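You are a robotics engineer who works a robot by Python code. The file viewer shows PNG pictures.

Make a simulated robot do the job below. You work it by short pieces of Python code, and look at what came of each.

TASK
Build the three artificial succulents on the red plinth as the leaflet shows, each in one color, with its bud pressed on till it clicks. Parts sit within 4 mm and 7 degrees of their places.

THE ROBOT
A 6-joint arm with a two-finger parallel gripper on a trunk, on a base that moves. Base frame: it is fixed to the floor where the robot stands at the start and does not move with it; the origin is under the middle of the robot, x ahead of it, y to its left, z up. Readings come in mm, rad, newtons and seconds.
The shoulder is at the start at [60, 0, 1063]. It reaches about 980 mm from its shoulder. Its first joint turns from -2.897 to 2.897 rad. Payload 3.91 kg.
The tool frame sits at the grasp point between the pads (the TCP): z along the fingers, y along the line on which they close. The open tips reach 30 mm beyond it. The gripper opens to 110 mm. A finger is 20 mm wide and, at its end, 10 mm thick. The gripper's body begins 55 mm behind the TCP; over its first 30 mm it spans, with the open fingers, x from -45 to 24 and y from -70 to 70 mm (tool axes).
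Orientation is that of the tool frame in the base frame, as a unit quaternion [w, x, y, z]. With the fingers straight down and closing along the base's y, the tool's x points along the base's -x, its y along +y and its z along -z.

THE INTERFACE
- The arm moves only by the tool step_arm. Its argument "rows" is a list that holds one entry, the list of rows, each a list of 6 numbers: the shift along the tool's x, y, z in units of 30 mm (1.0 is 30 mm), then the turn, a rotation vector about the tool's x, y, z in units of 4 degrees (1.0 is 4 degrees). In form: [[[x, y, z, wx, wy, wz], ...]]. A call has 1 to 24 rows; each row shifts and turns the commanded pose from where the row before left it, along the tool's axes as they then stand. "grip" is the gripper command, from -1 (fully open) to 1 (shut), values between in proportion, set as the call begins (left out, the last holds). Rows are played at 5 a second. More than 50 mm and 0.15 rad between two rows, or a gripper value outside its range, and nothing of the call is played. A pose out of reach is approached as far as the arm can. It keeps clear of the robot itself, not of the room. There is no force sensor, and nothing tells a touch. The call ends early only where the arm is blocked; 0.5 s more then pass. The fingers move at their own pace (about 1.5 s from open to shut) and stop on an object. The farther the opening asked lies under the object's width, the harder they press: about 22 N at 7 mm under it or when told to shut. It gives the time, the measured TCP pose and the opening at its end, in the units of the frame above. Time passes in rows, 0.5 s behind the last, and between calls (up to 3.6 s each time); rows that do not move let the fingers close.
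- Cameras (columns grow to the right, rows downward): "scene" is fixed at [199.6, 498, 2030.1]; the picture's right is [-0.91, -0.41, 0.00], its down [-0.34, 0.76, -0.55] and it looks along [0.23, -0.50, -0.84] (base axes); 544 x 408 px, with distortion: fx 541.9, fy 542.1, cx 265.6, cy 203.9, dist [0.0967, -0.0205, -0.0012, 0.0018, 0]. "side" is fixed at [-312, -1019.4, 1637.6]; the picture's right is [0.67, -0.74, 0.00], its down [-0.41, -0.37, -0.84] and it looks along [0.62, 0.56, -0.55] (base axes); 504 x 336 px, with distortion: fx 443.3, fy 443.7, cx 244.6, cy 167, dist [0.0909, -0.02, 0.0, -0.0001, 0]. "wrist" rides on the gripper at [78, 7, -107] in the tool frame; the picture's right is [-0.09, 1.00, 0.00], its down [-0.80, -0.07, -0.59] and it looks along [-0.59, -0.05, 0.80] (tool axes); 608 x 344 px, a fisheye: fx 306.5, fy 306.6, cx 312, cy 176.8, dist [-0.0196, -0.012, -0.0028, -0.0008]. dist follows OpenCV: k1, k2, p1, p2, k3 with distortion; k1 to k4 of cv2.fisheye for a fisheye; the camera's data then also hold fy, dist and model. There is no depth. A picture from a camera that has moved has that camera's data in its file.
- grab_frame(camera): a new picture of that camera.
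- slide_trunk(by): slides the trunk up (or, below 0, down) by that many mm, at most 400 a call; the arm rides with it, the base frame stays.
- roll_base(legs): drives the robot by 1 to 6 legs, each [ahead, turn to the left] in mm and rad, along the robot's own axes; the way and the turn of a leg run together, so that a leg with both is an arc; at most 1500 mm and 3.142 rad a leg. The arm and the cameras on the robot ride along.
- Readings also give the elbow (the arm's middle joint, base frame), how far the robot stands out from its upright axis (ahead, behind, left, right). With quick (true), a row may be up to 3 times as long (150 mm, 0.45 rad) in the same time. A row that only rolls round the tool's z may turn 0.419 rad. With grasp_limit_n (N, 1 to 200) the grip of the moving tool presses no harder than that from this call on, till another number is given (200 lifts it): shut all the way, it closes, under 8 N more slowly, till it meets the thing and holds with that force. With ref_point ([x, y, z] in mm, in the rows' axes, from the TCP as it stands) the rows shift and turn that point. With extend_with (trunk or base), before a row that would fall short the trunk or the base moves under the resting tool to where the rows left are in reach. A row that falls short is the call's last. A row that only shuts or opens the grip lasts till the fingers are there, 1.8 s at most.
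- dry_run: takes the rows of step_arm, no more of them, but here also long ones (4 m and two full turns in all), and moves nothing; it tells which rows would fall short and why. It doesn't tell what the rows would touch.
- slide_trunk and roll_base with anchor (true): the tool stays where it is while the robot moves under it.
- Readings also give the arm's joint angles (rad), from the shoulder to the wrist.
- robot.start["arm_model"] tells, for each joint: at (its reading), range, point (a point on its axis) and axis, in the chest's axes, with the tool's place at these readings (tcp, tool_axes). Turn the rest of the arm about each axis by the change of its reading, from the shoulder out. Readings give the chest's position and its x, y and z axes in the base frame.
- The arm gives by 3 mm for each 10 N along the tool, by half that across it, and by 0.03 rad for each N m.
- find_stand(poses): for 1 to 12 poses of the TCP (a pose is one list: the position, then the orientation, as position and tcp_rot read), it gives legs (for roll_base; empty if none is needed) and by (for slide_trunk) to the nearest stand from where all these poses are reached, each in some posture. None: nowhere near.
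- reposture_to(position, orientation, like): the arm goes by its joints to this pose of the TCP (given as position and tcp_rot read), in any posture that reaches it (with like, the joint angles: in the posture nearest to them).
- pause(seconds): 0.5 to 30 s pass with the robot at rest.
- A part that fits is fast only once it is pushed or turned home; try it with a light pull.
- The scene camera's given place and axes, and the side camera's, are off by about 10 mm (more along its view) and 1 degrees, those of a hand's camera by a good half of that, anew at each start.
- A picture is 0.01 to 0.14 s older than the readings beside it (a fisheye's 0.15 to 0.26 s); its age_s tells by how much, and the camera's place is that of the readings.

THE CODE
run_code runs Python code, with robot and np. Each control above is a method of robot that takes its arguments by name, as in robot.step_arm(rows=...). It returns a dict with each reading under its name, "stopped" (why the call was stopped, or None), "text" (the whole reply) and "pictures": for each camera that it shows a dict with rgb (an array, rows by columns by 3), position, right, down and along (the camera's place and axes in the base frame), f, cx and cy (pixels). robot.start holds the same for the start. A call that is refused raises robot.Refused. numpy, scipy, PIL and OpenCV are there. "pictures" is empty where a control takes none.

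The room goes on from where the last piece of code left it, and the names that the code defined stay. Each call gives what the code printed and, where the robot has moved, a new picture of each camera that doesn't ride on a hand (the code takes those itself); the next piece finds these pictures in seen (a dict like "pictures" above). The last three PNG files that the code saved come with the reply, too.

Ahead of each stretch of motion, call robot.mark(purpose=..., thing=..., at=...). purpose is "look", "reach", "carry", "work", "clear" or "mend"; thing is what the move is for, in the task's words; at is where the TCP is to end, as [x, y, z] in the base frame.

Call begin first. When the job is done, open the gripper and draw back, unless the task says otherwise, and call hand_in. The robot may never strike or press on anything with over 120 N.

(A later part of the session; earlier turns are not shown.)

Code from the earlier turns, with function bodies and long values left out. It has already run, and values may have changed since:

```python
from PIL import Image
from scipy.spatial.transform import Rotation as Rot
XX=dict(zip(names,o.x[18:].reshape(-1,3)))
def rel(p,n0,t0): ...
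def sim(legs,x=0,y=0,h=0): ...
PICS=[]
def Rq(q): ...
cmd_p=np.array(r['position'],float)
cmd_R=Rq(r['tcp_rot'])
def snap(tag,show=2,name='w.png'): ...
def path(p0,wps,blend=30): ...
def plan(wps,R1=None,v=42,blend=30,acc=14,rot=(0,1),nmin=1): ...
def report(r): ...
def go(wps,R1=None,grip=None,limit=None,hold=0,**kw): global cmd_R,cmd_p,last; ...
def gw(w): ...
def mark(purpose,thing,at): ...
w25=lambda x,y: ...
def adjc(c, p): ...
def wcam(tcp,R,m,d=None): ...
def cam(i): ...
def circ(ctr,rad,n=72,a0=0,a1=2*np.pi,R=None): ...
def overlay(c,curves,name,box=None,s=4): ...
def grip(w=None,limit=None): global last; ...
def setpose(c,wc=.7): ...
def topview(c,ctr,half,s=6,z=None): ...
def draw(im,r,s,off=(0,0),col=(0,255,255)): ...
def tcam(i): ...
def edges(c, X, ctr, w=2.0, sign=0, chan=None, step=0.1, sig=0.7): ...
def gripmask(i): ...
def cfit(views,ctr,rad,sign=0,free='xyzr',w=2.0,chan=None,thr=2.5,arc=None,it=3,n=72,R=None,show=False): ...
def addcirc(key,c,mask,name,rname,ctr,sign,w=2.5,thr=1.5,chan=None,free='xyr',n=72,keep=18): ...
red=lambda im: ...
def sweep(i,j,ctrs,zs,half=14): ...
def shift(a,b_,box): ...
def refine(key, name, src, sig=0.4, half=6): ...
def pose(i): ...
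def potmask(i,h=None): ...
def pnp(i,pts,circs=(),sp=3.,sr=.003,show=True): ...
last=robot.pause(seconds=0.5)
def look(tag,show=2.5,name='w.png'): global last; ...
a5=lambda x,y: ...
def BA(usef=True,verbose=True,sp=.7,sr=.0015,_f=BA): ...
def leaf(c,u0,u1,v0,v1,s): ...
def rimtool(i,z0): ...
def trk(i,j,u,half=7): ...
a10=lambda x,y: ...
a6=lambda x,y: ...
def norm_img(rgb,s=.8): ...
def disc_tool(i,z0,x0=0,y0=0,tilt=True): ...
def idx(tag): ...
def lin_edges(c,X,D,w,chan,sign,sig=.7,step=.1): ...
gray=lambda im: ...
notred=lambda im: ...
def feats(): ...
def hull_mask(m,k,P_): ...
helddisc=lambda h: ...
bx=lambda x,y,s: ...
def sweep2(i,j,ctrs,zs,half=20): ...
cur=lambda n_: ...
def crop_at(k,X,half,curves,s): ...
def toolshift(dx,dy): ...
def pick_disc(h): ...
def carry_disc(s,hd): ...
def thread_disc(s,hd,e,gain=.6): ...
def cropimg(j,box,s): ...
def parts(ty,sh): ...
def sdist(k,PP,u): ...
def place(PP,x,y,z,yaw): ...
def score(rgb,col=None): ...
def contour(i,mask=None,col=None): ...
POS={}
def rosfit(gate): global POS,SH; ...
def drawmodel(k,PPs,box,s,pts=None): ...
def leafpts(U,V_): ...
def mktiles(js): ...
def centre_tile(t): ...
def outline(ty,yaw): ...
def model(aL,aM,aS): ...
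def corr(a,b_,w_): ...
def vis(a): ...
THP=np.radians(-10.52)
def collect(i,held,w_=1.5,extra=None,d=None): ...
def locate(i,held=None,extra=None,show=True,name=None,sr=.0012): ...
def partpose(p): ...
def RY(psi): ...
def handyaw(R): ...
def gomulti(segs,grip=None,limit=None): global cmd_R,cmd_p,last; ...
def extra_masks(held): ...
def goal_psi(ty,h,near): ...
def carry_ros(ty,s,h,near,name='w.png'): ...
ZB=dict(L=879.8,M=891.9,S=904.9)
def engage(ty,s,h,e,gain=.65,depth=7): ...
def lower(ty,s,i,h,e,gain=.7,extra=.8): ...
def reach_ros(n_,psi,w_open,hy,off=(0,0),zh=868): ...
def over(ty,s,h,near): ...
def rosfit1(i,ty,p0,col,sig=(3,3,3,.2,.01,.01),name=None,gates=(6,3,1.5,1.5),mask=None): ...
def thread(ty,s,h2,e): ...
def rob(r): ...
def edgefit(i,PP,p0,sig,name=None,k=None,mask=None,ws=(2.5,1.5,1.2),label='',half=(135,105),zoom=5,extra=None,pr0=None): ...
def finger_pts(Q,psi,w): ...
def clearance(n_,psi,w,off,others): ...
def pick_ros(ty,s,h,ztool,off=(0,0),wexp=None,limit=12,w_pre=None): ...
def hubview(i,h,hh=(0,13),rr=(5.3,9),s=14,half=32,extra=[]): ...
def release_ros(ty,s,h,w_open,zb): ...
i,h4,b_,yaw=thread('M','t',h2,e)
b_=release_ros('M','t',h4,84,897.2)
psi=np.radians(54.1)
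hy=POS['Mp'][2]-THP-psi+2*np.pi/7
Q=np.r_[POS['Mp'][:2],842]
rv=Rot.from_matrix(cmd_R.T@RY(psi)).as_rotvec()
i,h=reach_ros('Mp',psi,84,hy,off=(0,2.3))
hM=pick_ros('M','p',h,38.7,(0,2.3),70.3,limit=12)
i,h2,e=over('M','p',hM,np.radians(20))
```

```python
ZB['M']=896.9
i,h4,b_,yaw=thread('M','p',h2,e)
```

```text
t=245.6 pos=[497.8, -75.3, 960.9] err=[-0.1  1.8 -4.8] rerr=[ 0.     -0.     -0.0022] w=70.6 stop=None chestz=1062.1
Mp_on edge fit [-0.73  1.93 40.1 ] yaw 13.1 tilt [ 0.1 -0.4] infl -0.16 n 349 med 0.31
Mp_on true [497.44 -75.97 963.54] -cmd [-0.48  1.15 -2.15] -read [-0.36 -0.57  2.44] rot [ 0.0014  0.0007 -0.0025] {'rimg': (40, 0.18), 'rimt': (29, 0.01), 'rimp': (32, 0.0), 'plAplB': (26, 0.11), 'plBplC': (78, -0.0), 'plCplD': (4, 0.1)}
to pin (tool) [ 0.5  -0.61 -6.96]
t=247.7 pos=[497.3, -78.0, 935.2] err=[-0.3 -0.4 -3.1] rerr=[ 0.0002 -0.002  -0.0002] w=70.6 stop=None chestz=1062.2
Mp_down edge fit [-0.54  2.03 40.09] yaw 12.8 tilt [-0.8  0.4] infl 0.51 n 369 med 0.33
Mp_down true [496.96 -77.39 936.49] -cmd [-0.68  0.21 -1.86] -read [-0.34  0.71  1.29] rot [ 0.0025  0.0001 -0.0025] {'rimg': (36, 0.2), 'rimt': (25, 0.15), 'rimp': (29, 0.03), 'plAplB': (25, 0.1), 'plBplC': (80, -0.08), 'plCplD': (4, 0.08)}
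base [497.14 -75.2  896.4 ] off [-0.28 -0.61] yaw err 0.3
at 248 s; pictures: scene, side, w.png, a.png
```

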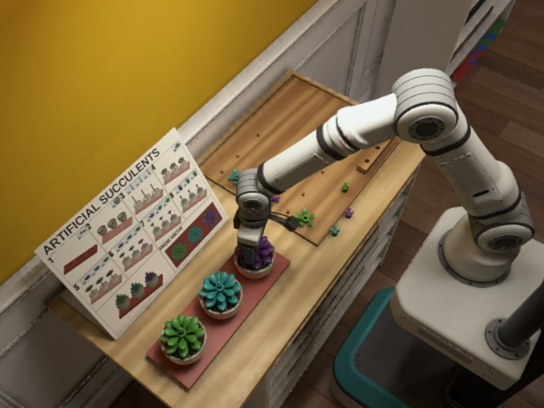

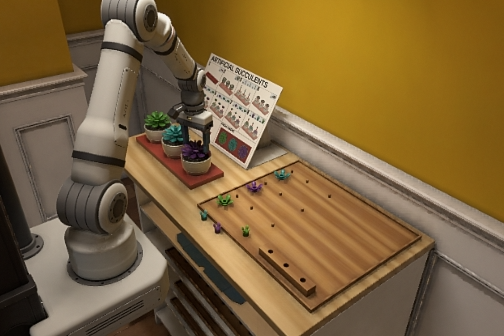

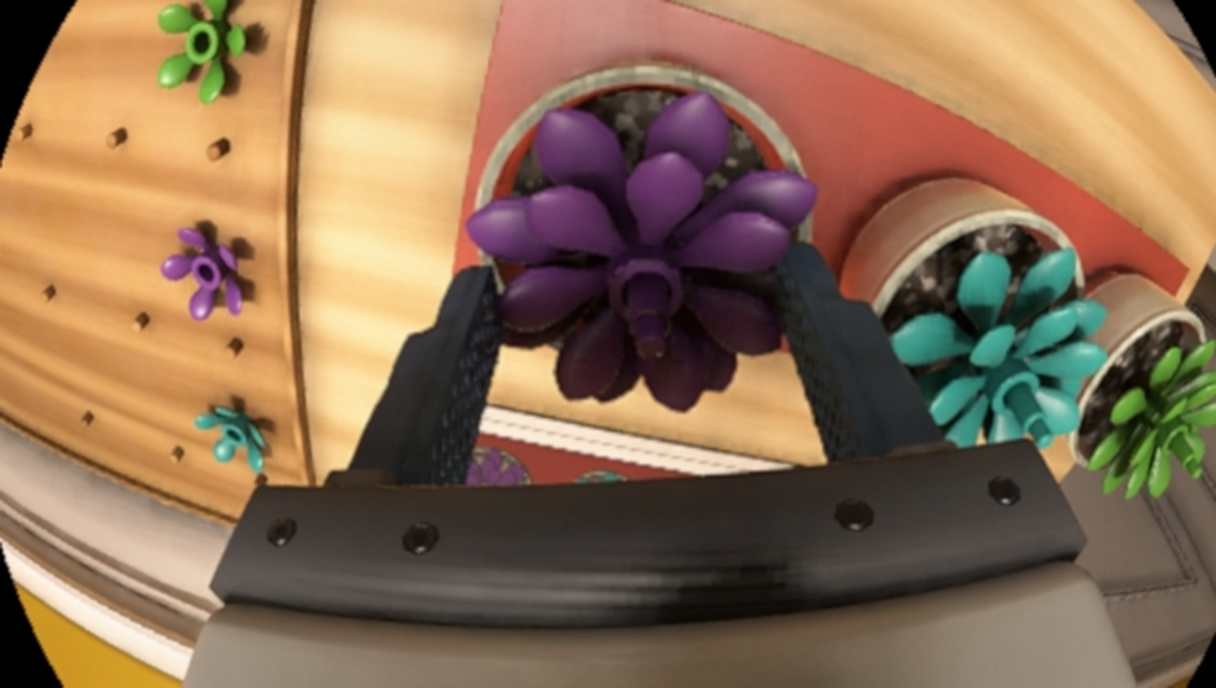

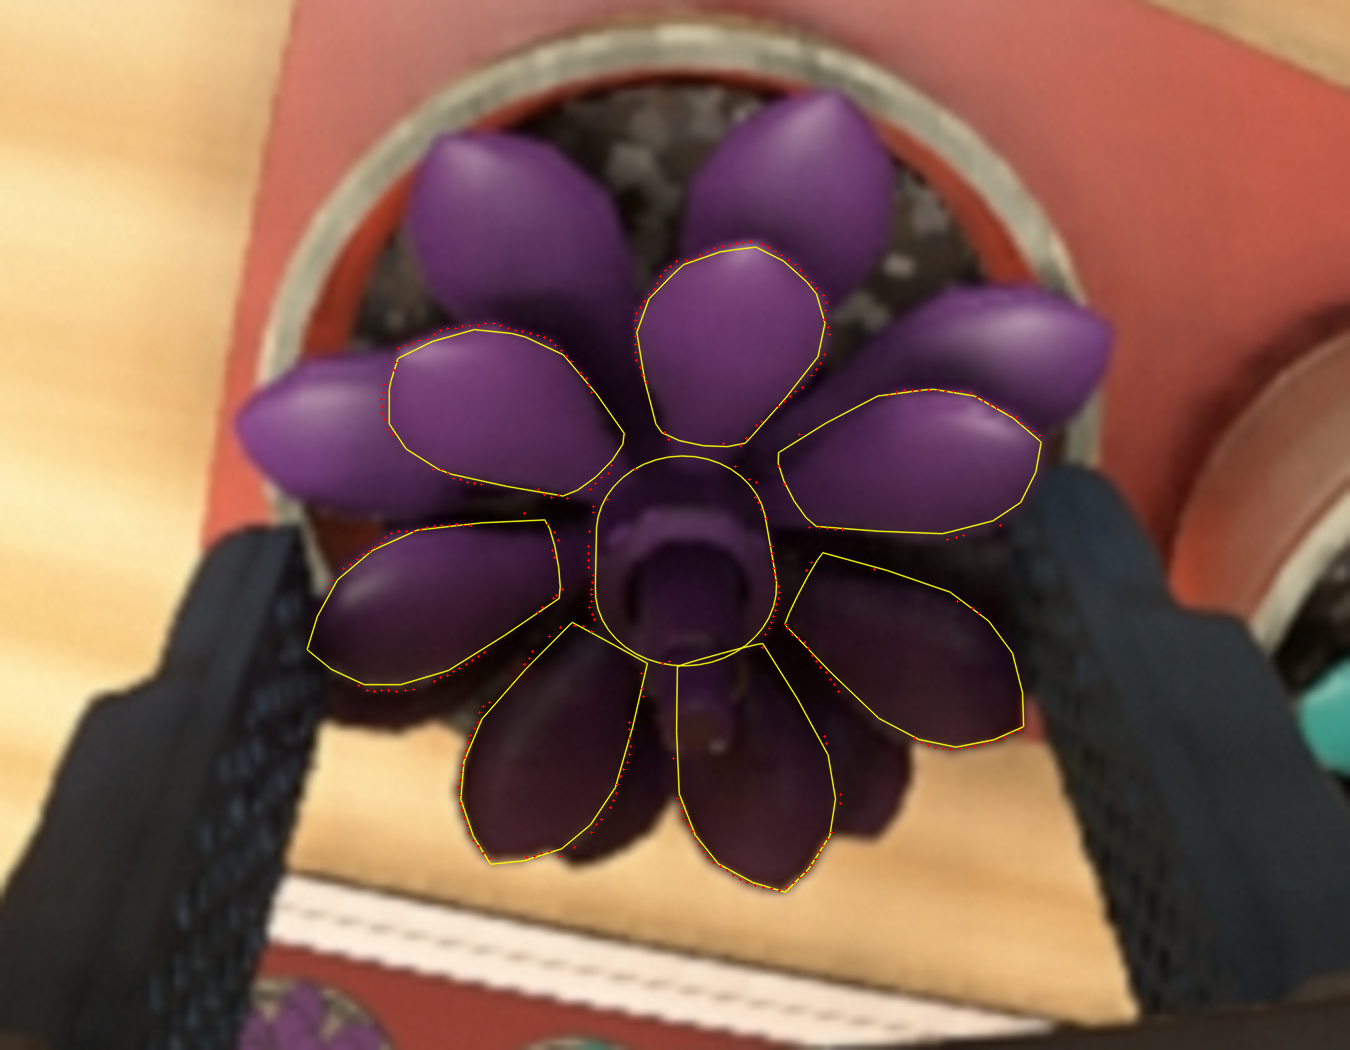

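```python
b_=release_ros('M','p',h4,84,896.6)
assert np.abs(b_-XX['rimp'])[:2].max()<2
psi=np.radians(-32); hy=POS['Sg'][2]-THP-psi
print(np.degrees(hy))
i,h=reach_ros('Sg',psi,84,hy,off=(0,2.5),zh=870)
```

```text
t=249.0 pos=[496.9, -75.8, 934.4] err=[-0.7  1.8 -3.9] rerr=[ 0.0002 -0.002  -0.0022] w=84.3 stop=None chestz=1062.0
Mp_rel true [497.33 -77.28 935.11] -cmd [-0.32  0.32 -3.23] -read [ 0.43 -1.48  0.71] rot [ 0.0021  0.0001 -0.0021] {'rimg': (33, 0.36), 'rimt': (24, 0.15), 'rimp': (28, 0.0), 'plAplB': (25, 0.13), 'plBplC': (80, -0.08), 'plCplD': (4, 0.09), 'plDplA': (4, 0.12)}
Mp_rel edge fit [ 0.33  2.06 37.88] yaw 12.6 tilt [-1.   1.3] infl 0.52 n 403 med 0.31
released: base [496.64 -75.22 897.26] off [-0.78 -0.64] yaw err 0.2
53.83951091917678
t=251.9 pos=[435.6, -260.1, 867.8] err=[-1.7  2.7 -2.2] rerr=[-0.0049  0.004   0.0012] w=84.3 stop=None chestz=1062.1
S in tool [-2.31  0.8  64.35] yaw 53.7 tilt [0.2 0.1] n 263 med 0.48
Sg_hover edge fit [-2.79  0.98 64.35] yaw 53.5 tilt [0.3 0.1] infl 0.64 n 221 med 0.3
at 252 s; pictures: scene, side, b.png, w.png, a.png
```

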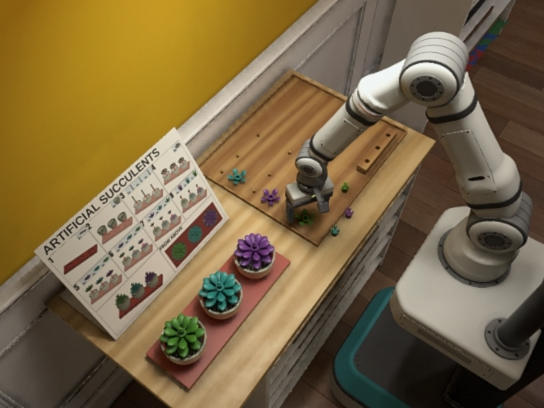

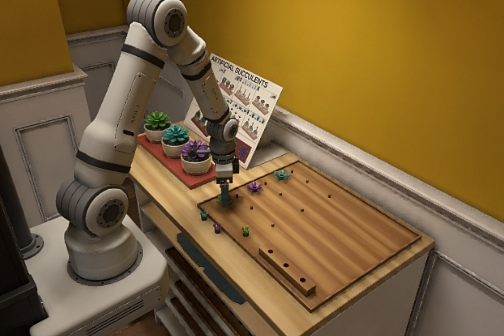

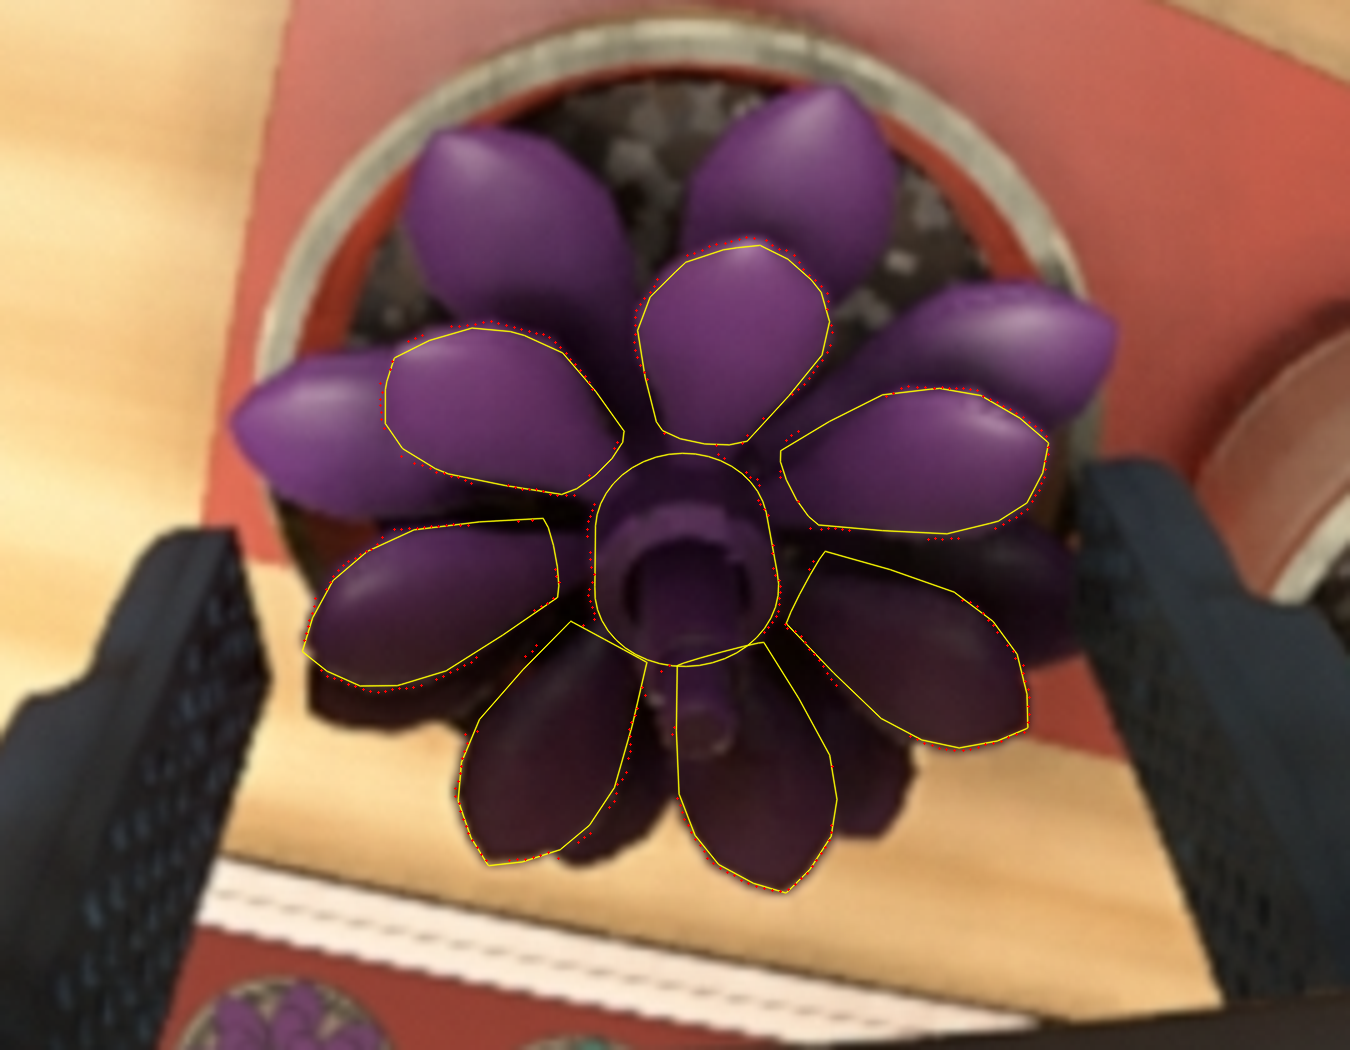

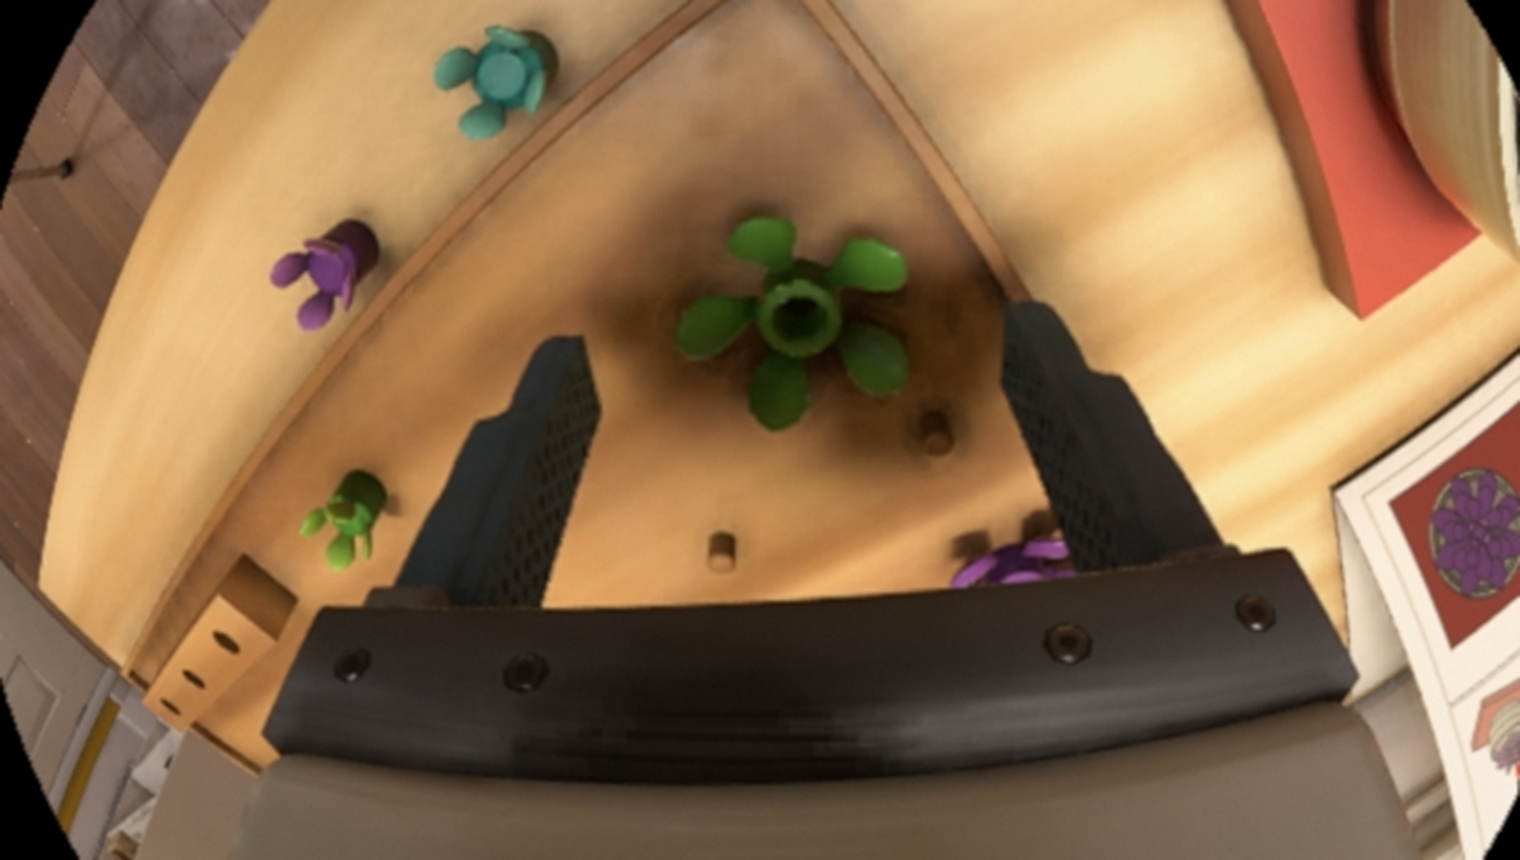

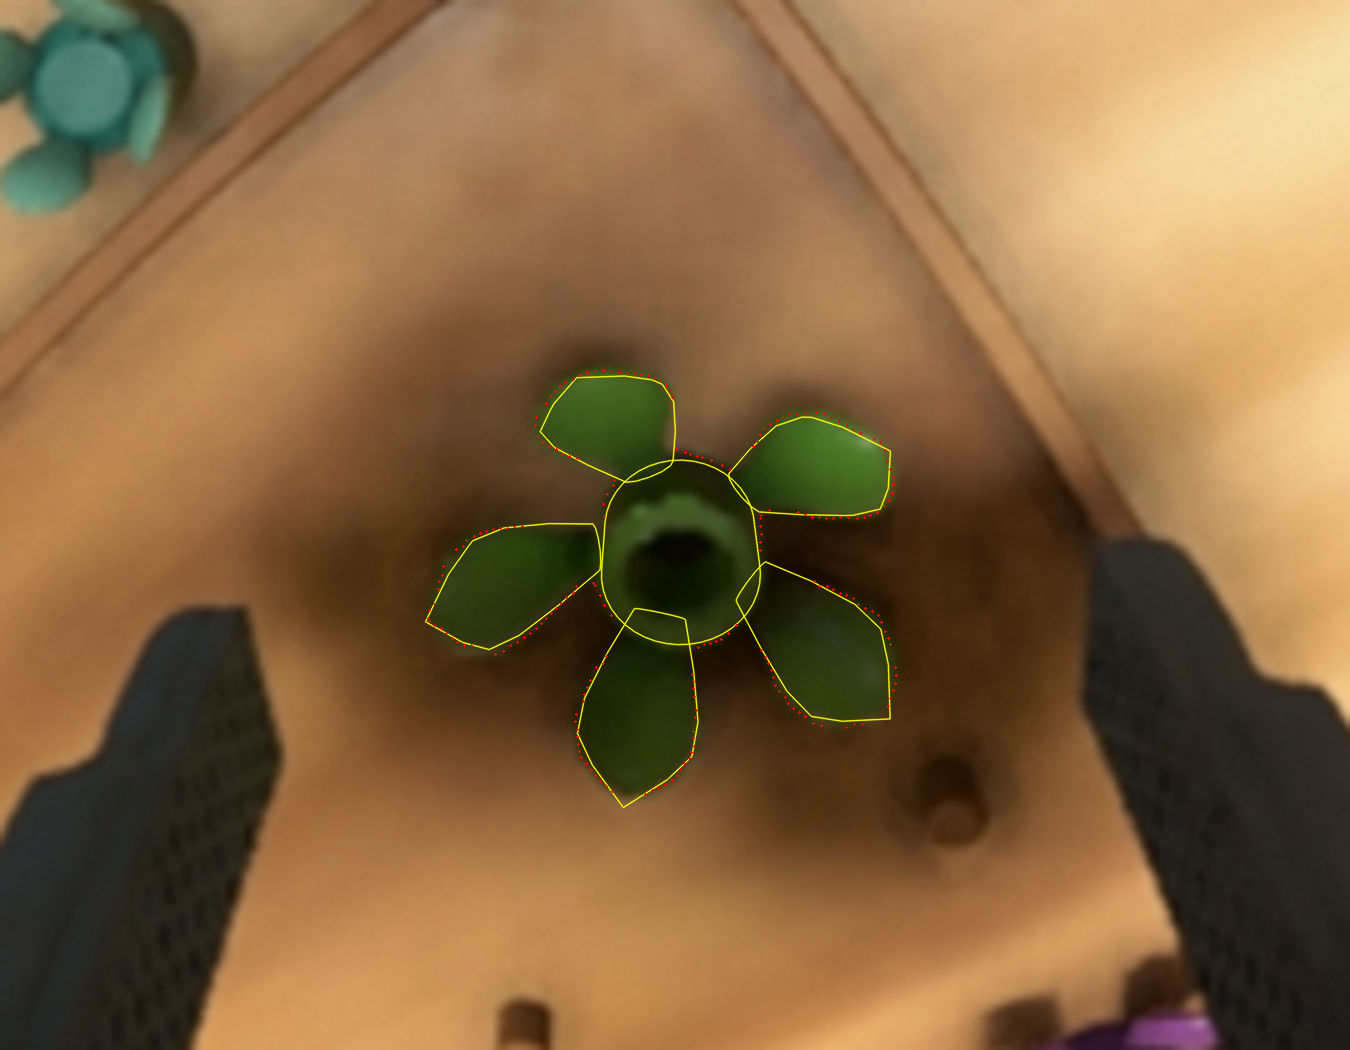

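```python
hS=pick_ros('S','g',h,39.5,(0,2.5),50.3,limit=12,w_pre=64)
Image.fromarray(np.hstack(hubview(len(PICS)-1,hS,(0,12.5),(5.6,9)))).save('a.png')
```

```text
t=253.6 pos=[437.2, -263.8, 840.7] err=[-0.9  1.4 -4.5] rerr=[-0.0023  0.0052  0.0012] w=65.1 stop=None chestz=1062.1
t=254.7 pos=[436.7, -264.1, 841.0] err=[-1.4  1.1 -4.2] rerr=[-0.0023  0.0052  0.0012] w=50.4 stop=None chestz=1062.1
S in tool [ 0.16  2.15 38.27] yaw 54.4 tilt [ 0.7 -0. ] n 229 med 0.44
Sg_grip edge fit [-0.06  2.34 38.27] yaw 53.9 tilt [0.8 1. ] infl 0.99 n 179 med 0.29
at 255 s; pictures: scene, side, b.png, a.png
```

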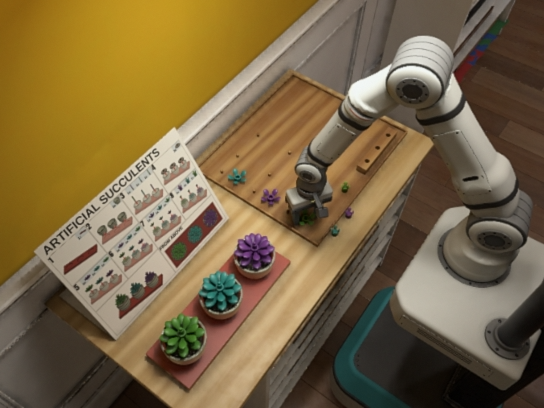

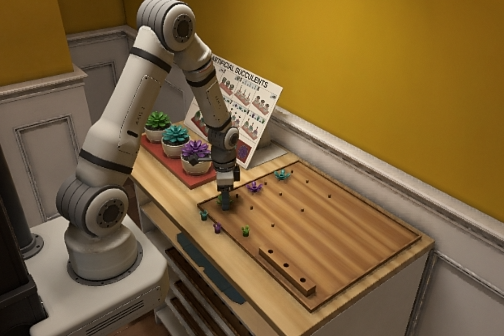

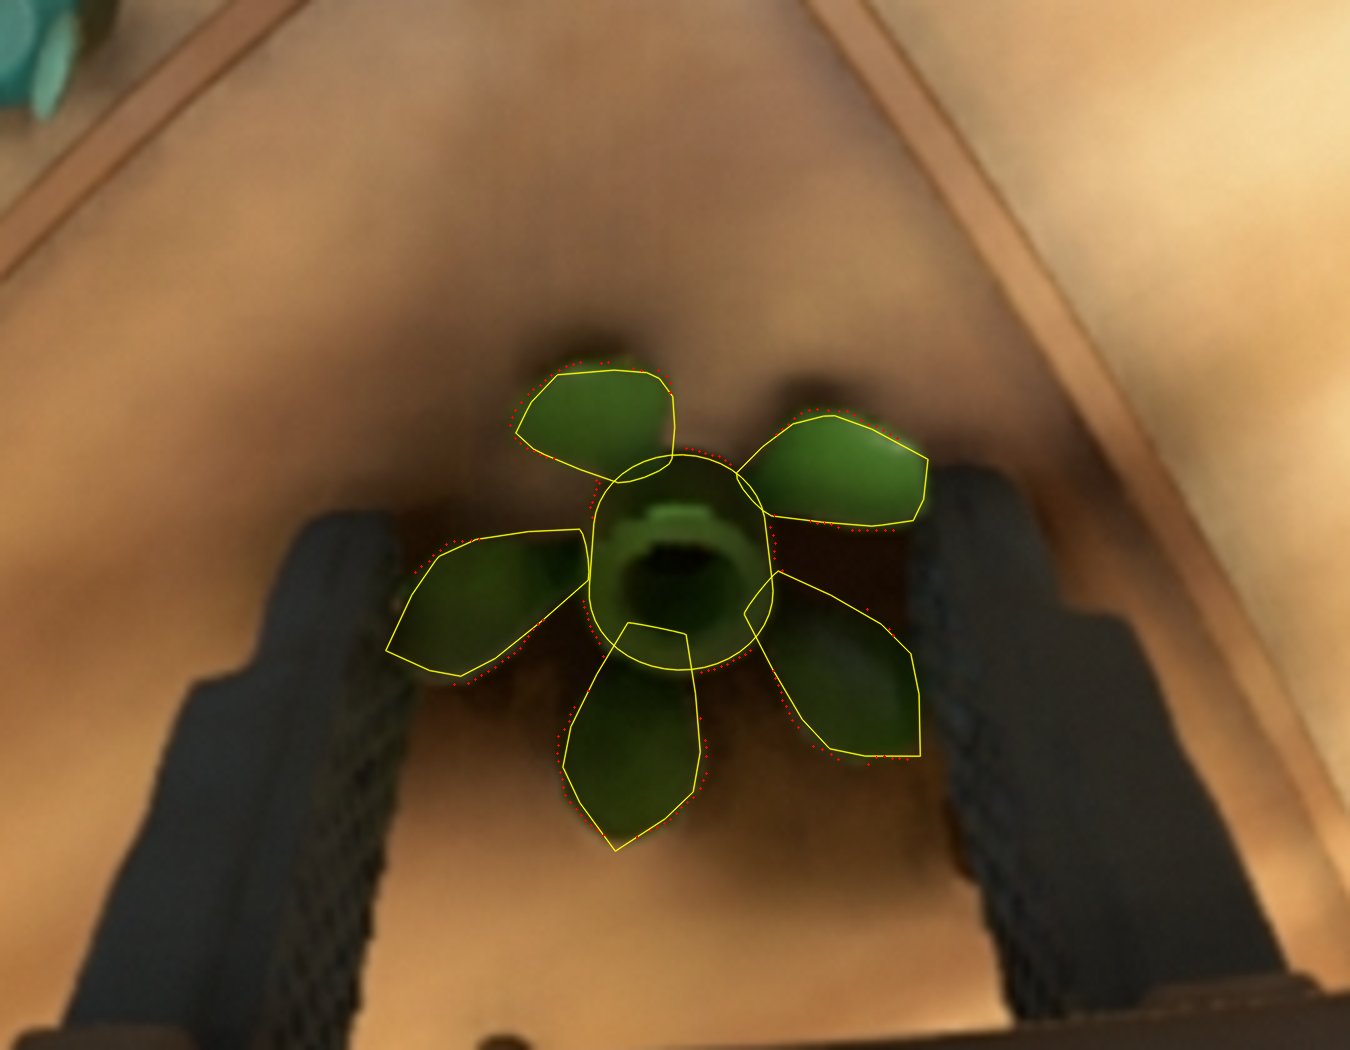

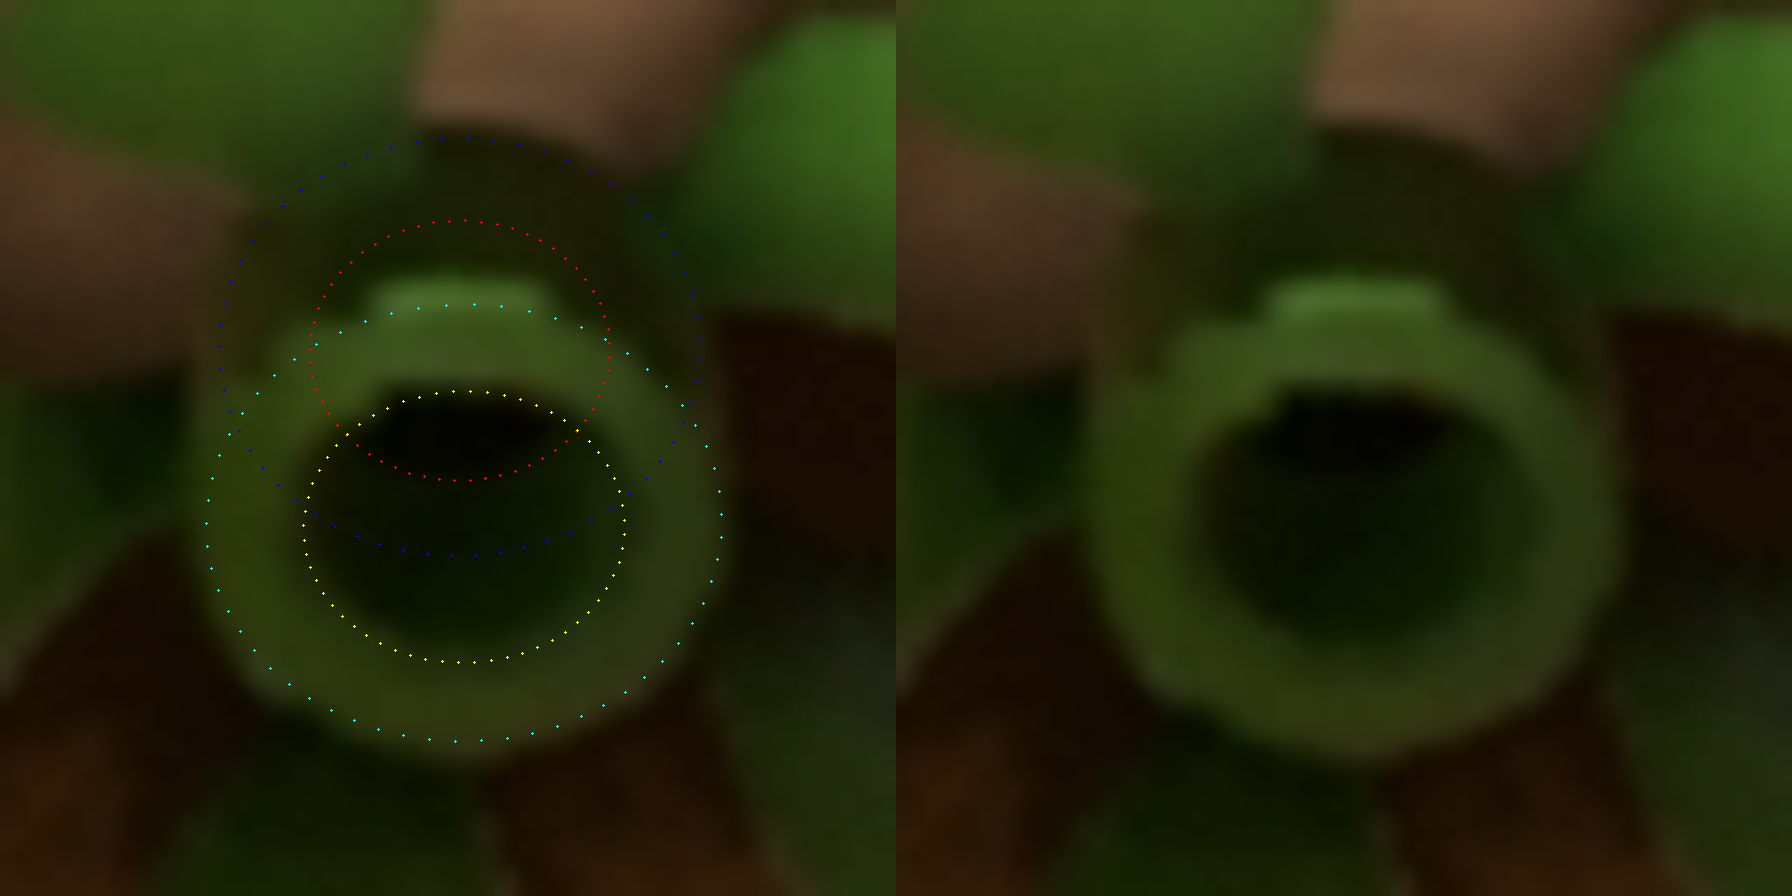

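```python
ZB['S']=909.5
i,h2,e=over('S','g',hS,np.radians(-32))
```

```text
t=258.4 pos=[543.5, 181.1, 973.6] err=[ 0.   2.4 -3.6] rerr=[-0.0023  0.0052 -0.0014] w=50.4 stop=None chestz=1062.1
psi -31.9
Sg_over edge fit [-0.34  1.87 38.26] yaw 54.2 tilt [ 0.4 -0.6] infl 0.13 n 176 med 0.29
Sg_over true [543.54 180.27 972.98] -cmd [ 0.07  1.54 -4.19] -read [-0.26 -0.73 -0.32] rot [-0.0023  0.0027 -0.0049] {'rimg': (13, -0.45), 'rimt': (24, -0.37), 'rimp': (32, 0.16), 'plBplC': (73, -0.08), 'plCplD': (21, 0.21), 'plDplA': (13, -0.18)}
to pin (tool) [-0.26  0.38  4.31]
at 259 s; pictures: scene, side, w.png, a.png
```

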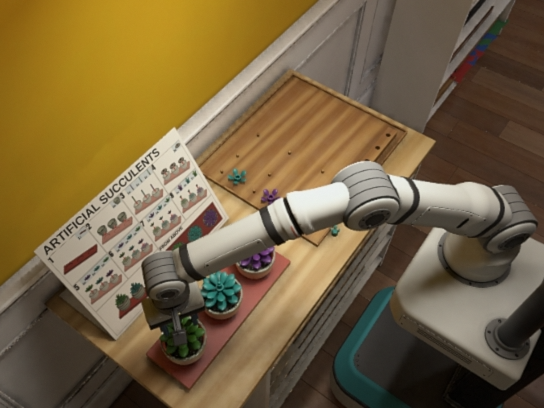

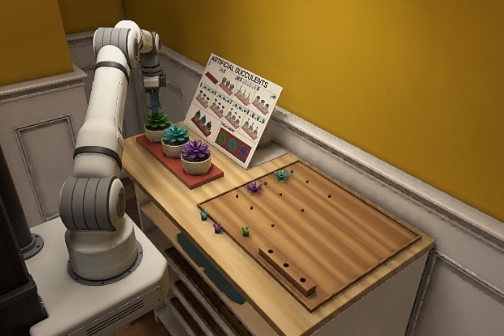

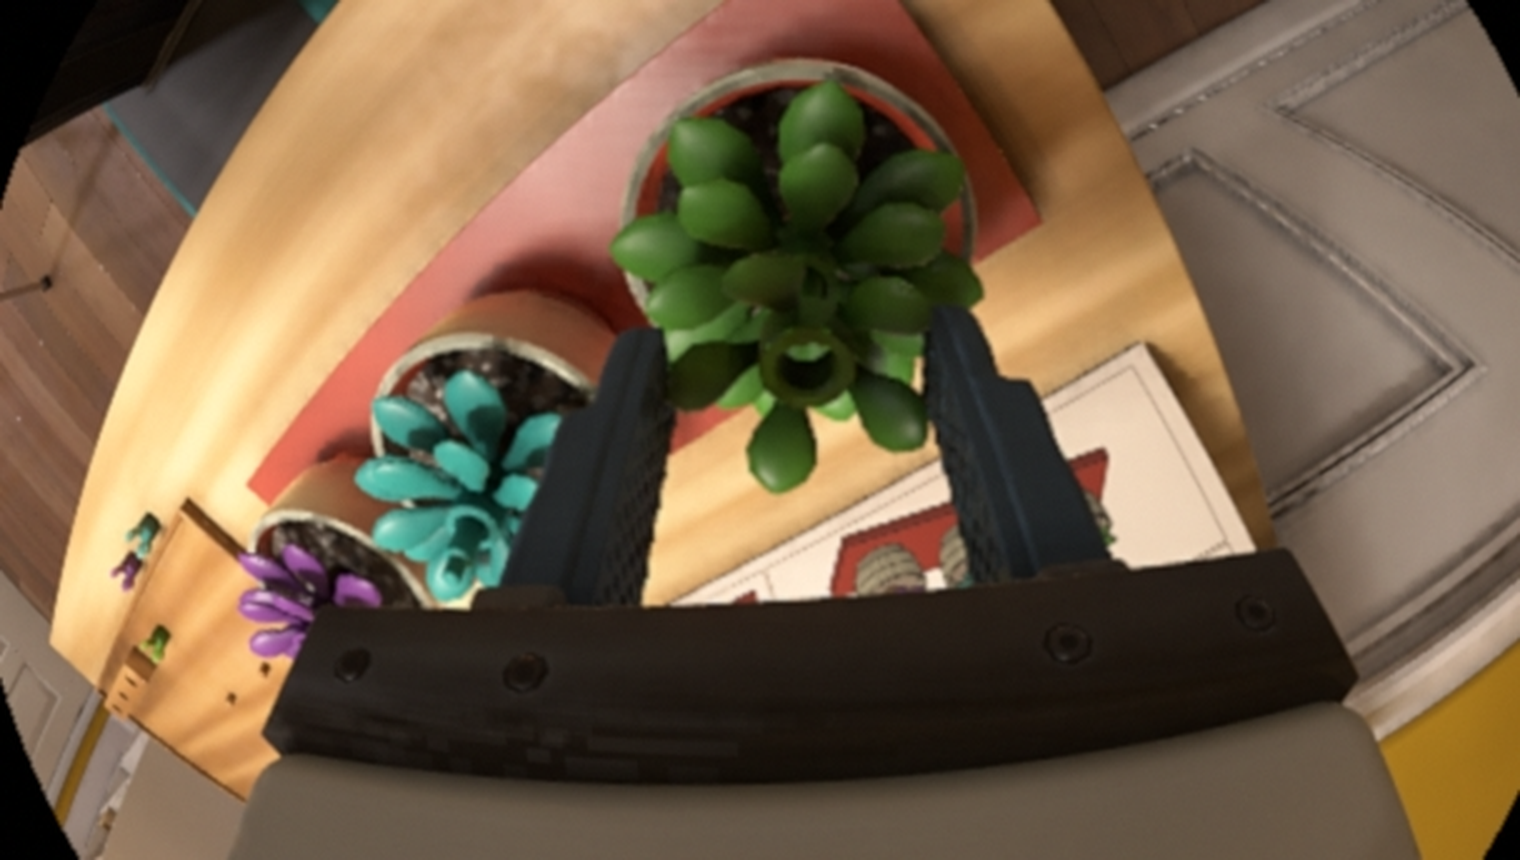

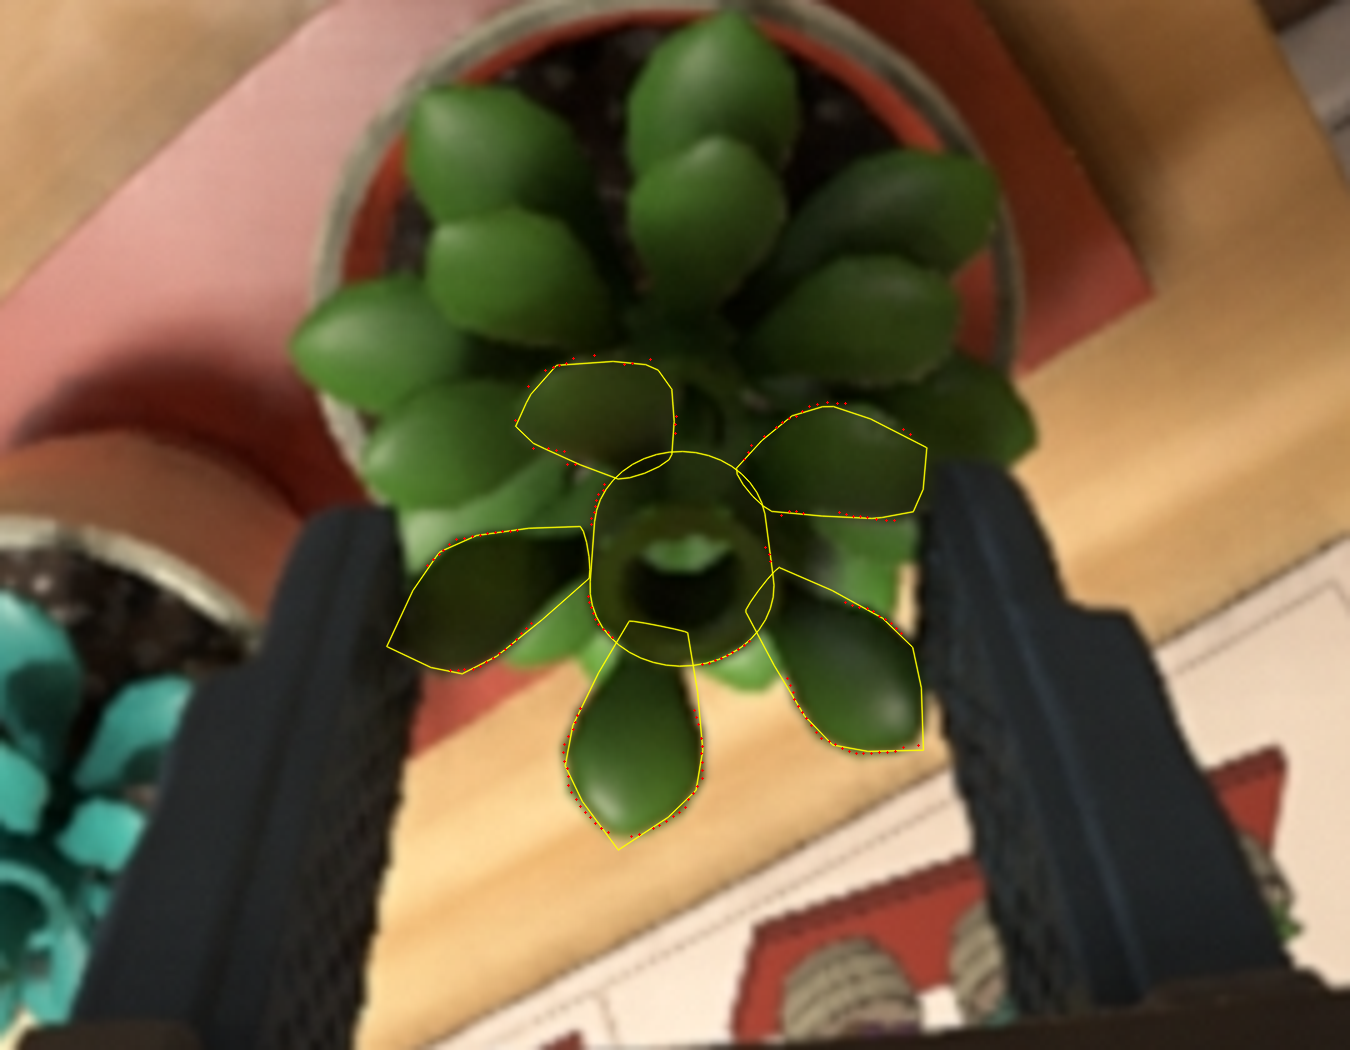

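```python
i,h4,b_,yaw=thread('S','g',h2,e)
```

```text
t=259.9 pos=[544.2, 179.2, 961.7] err=[ 0.4  0.4 -4.2] rerr=[-0.0023  0.0052 -0.0014] w=50.4 stop=None chestz=1062.1
Sg_on edge fit [-0.48  1.74 38.26] yaw 54.7 tilt [ 0.8 -0.6] infl 0.04 n 176 med 0.31
Sg_on true [544.81 179.54 961.52] -cmd [ 1.04  0.74 -4.33] -read [ 0.61  0.34 -0.08] rot [-0.0023  0.0027 -0.0051] {'rimg': (15, -0.06), 'rimt': (21, -0.28), 'rimp': (26, 0.26), 'plBplC': (78, -0.08), 'plCplD': (20, 0.35), 'plDplA': (11, -0.19)}
to pin (tool) [ 1.31  0.15 -7.14]
t=262.1 pos=[542.5, 181.6, 947.4] err=[-0.7  2.1 -3.9] rerr=[-0.0049  0.004  -0.0014] w=50.4 stop=None chestz=1062.1
Sg_down edge fit [-0.53  1.75 38.26] yaw 54.1 tilt [ 0.5 -1.9] infl 0.13 n 167 med 0.29
Sg_down true [543.53 181.06 947.33] -cmd [ 0.37  1.57 -3.96] -read [ 0.93 -0.54 -0.27] rot [-0.0023  0.0029 -0.005 ] {'rimg': (14, -0.09), 'rimt': (20, -0.33), 'rimp': (25, 0.27), 'plBplC': (79, -0.07), 'plCplD': (20, 0.32), 'plDplA': (8, -0.02)}
base [544.99 181.9  909.07] off [-0.36  0.58] yaw err 0.0
at 263 s; pictures: scene, side, w.png, a.png
```

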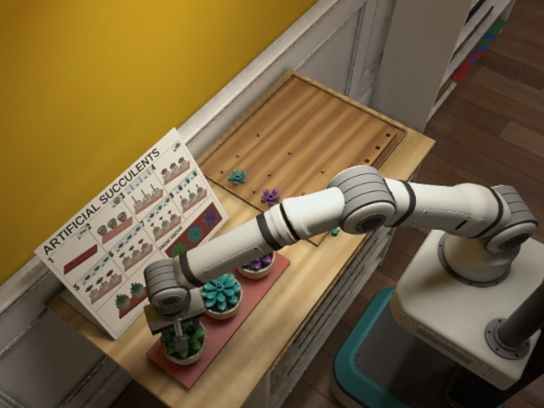

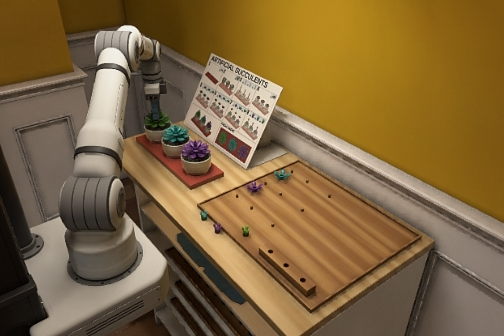

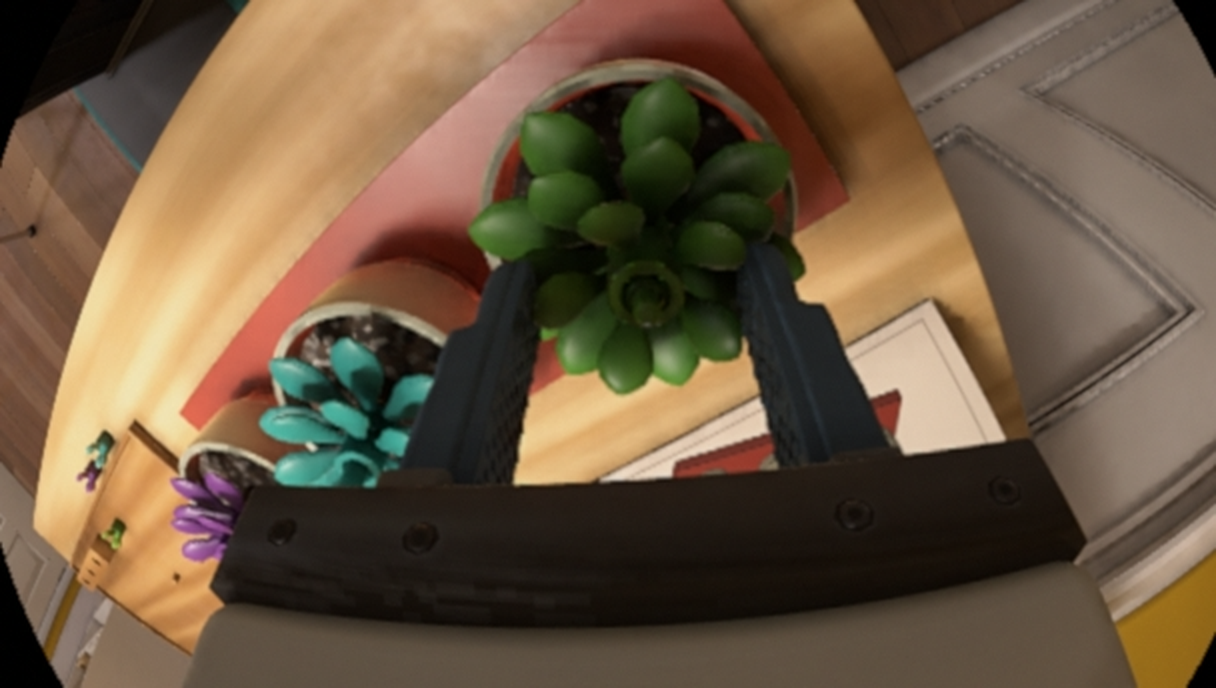

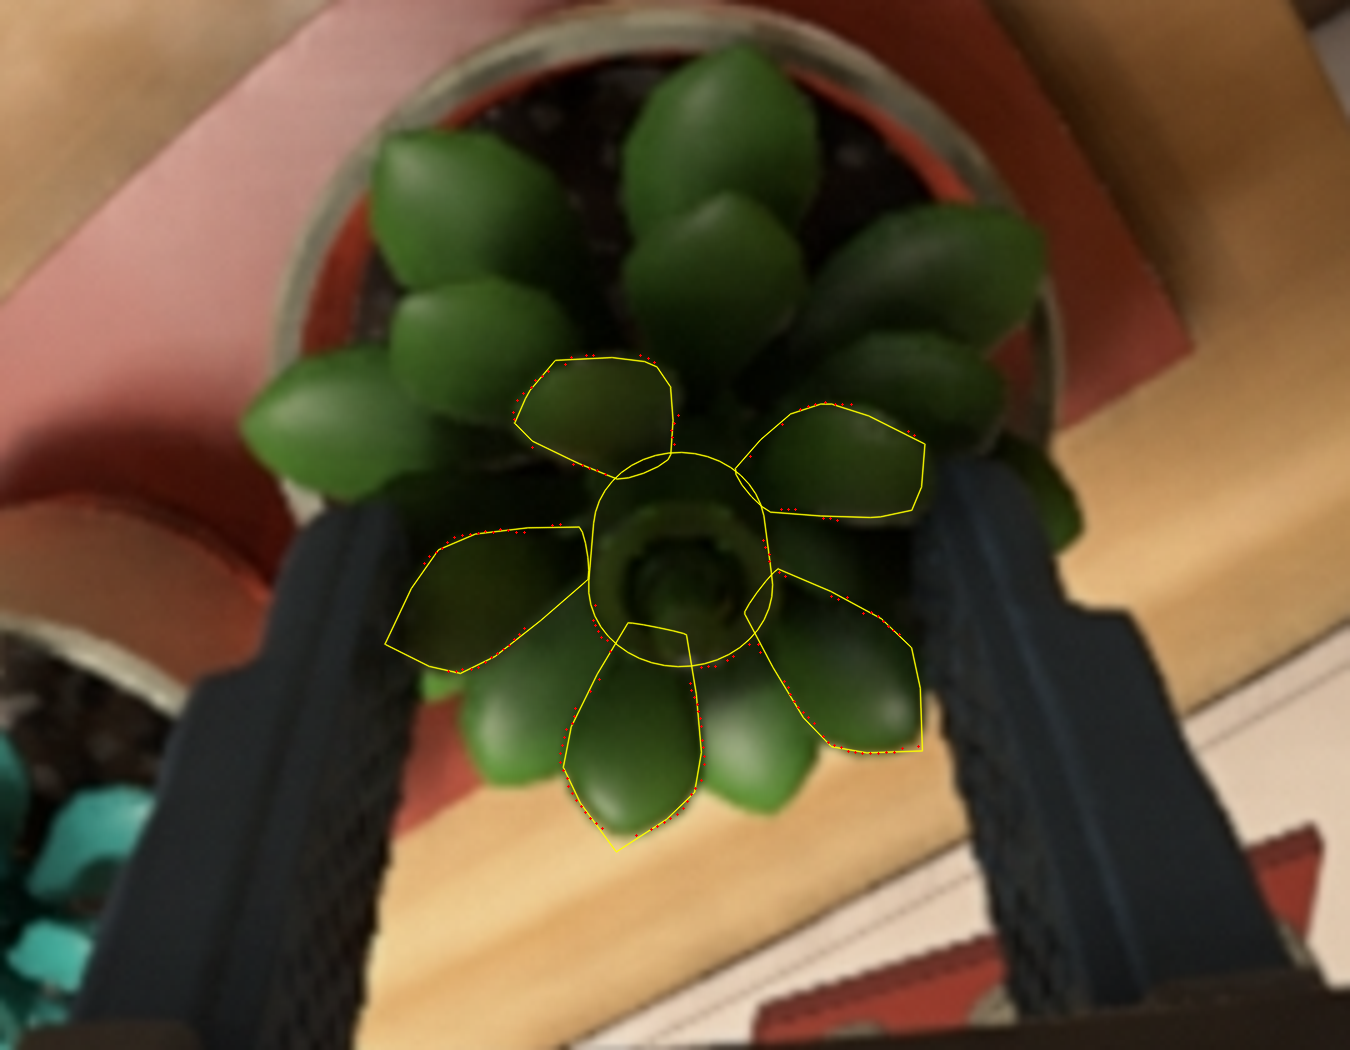

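```python
j=i
b_=release_ros('S','g',h4,64,908.8); i=len(PICS)-1
def enh(j,box,s,g=.55):
    a=cropimg(j,box,s)/255.; return (np.clip(a*1.6,0,1)**g*255).astype(np.uint8)
box=(283,105,363,185)
Image.fromarray(np.hstack([enh(j,box,10),enh(i,box,10)])).save('a.png')
```

```text
t=263.3 pos=[542.8, 181.7, 947.3] err=[-0.4  2.2 -4. ] rerr=[-0.0023  0.0052 -0.0014] w=63.9 stop=None chestz=1062.1
Sg_rel true [543.71 180.87 947.34] -cmd [ 0.55  1.37 -3.96] -read [ 0.91 -0.83  0.04] rot [-0.0018  0.0029 -0.0052] {'rimg': (13, 0.47), 'rimt': (16, -0.5), 'rimp': (25, 0.19), 'plBplC': (77, -0.07), 'plCplD': (22, 0.08), 'plDplA': (13, -0.19)}
Sg_rel edge fit [ 0.94  1.83 36.27] yaw 53.8 tilt [ 0.2 -0.8] infl -0.06 n 203 med 0.29
released: base [544.15 182.78 911.06] off [-1.2   1.46] yaw err -0.3
at 263 s; pictures: scene, side, b.png, a.png
```

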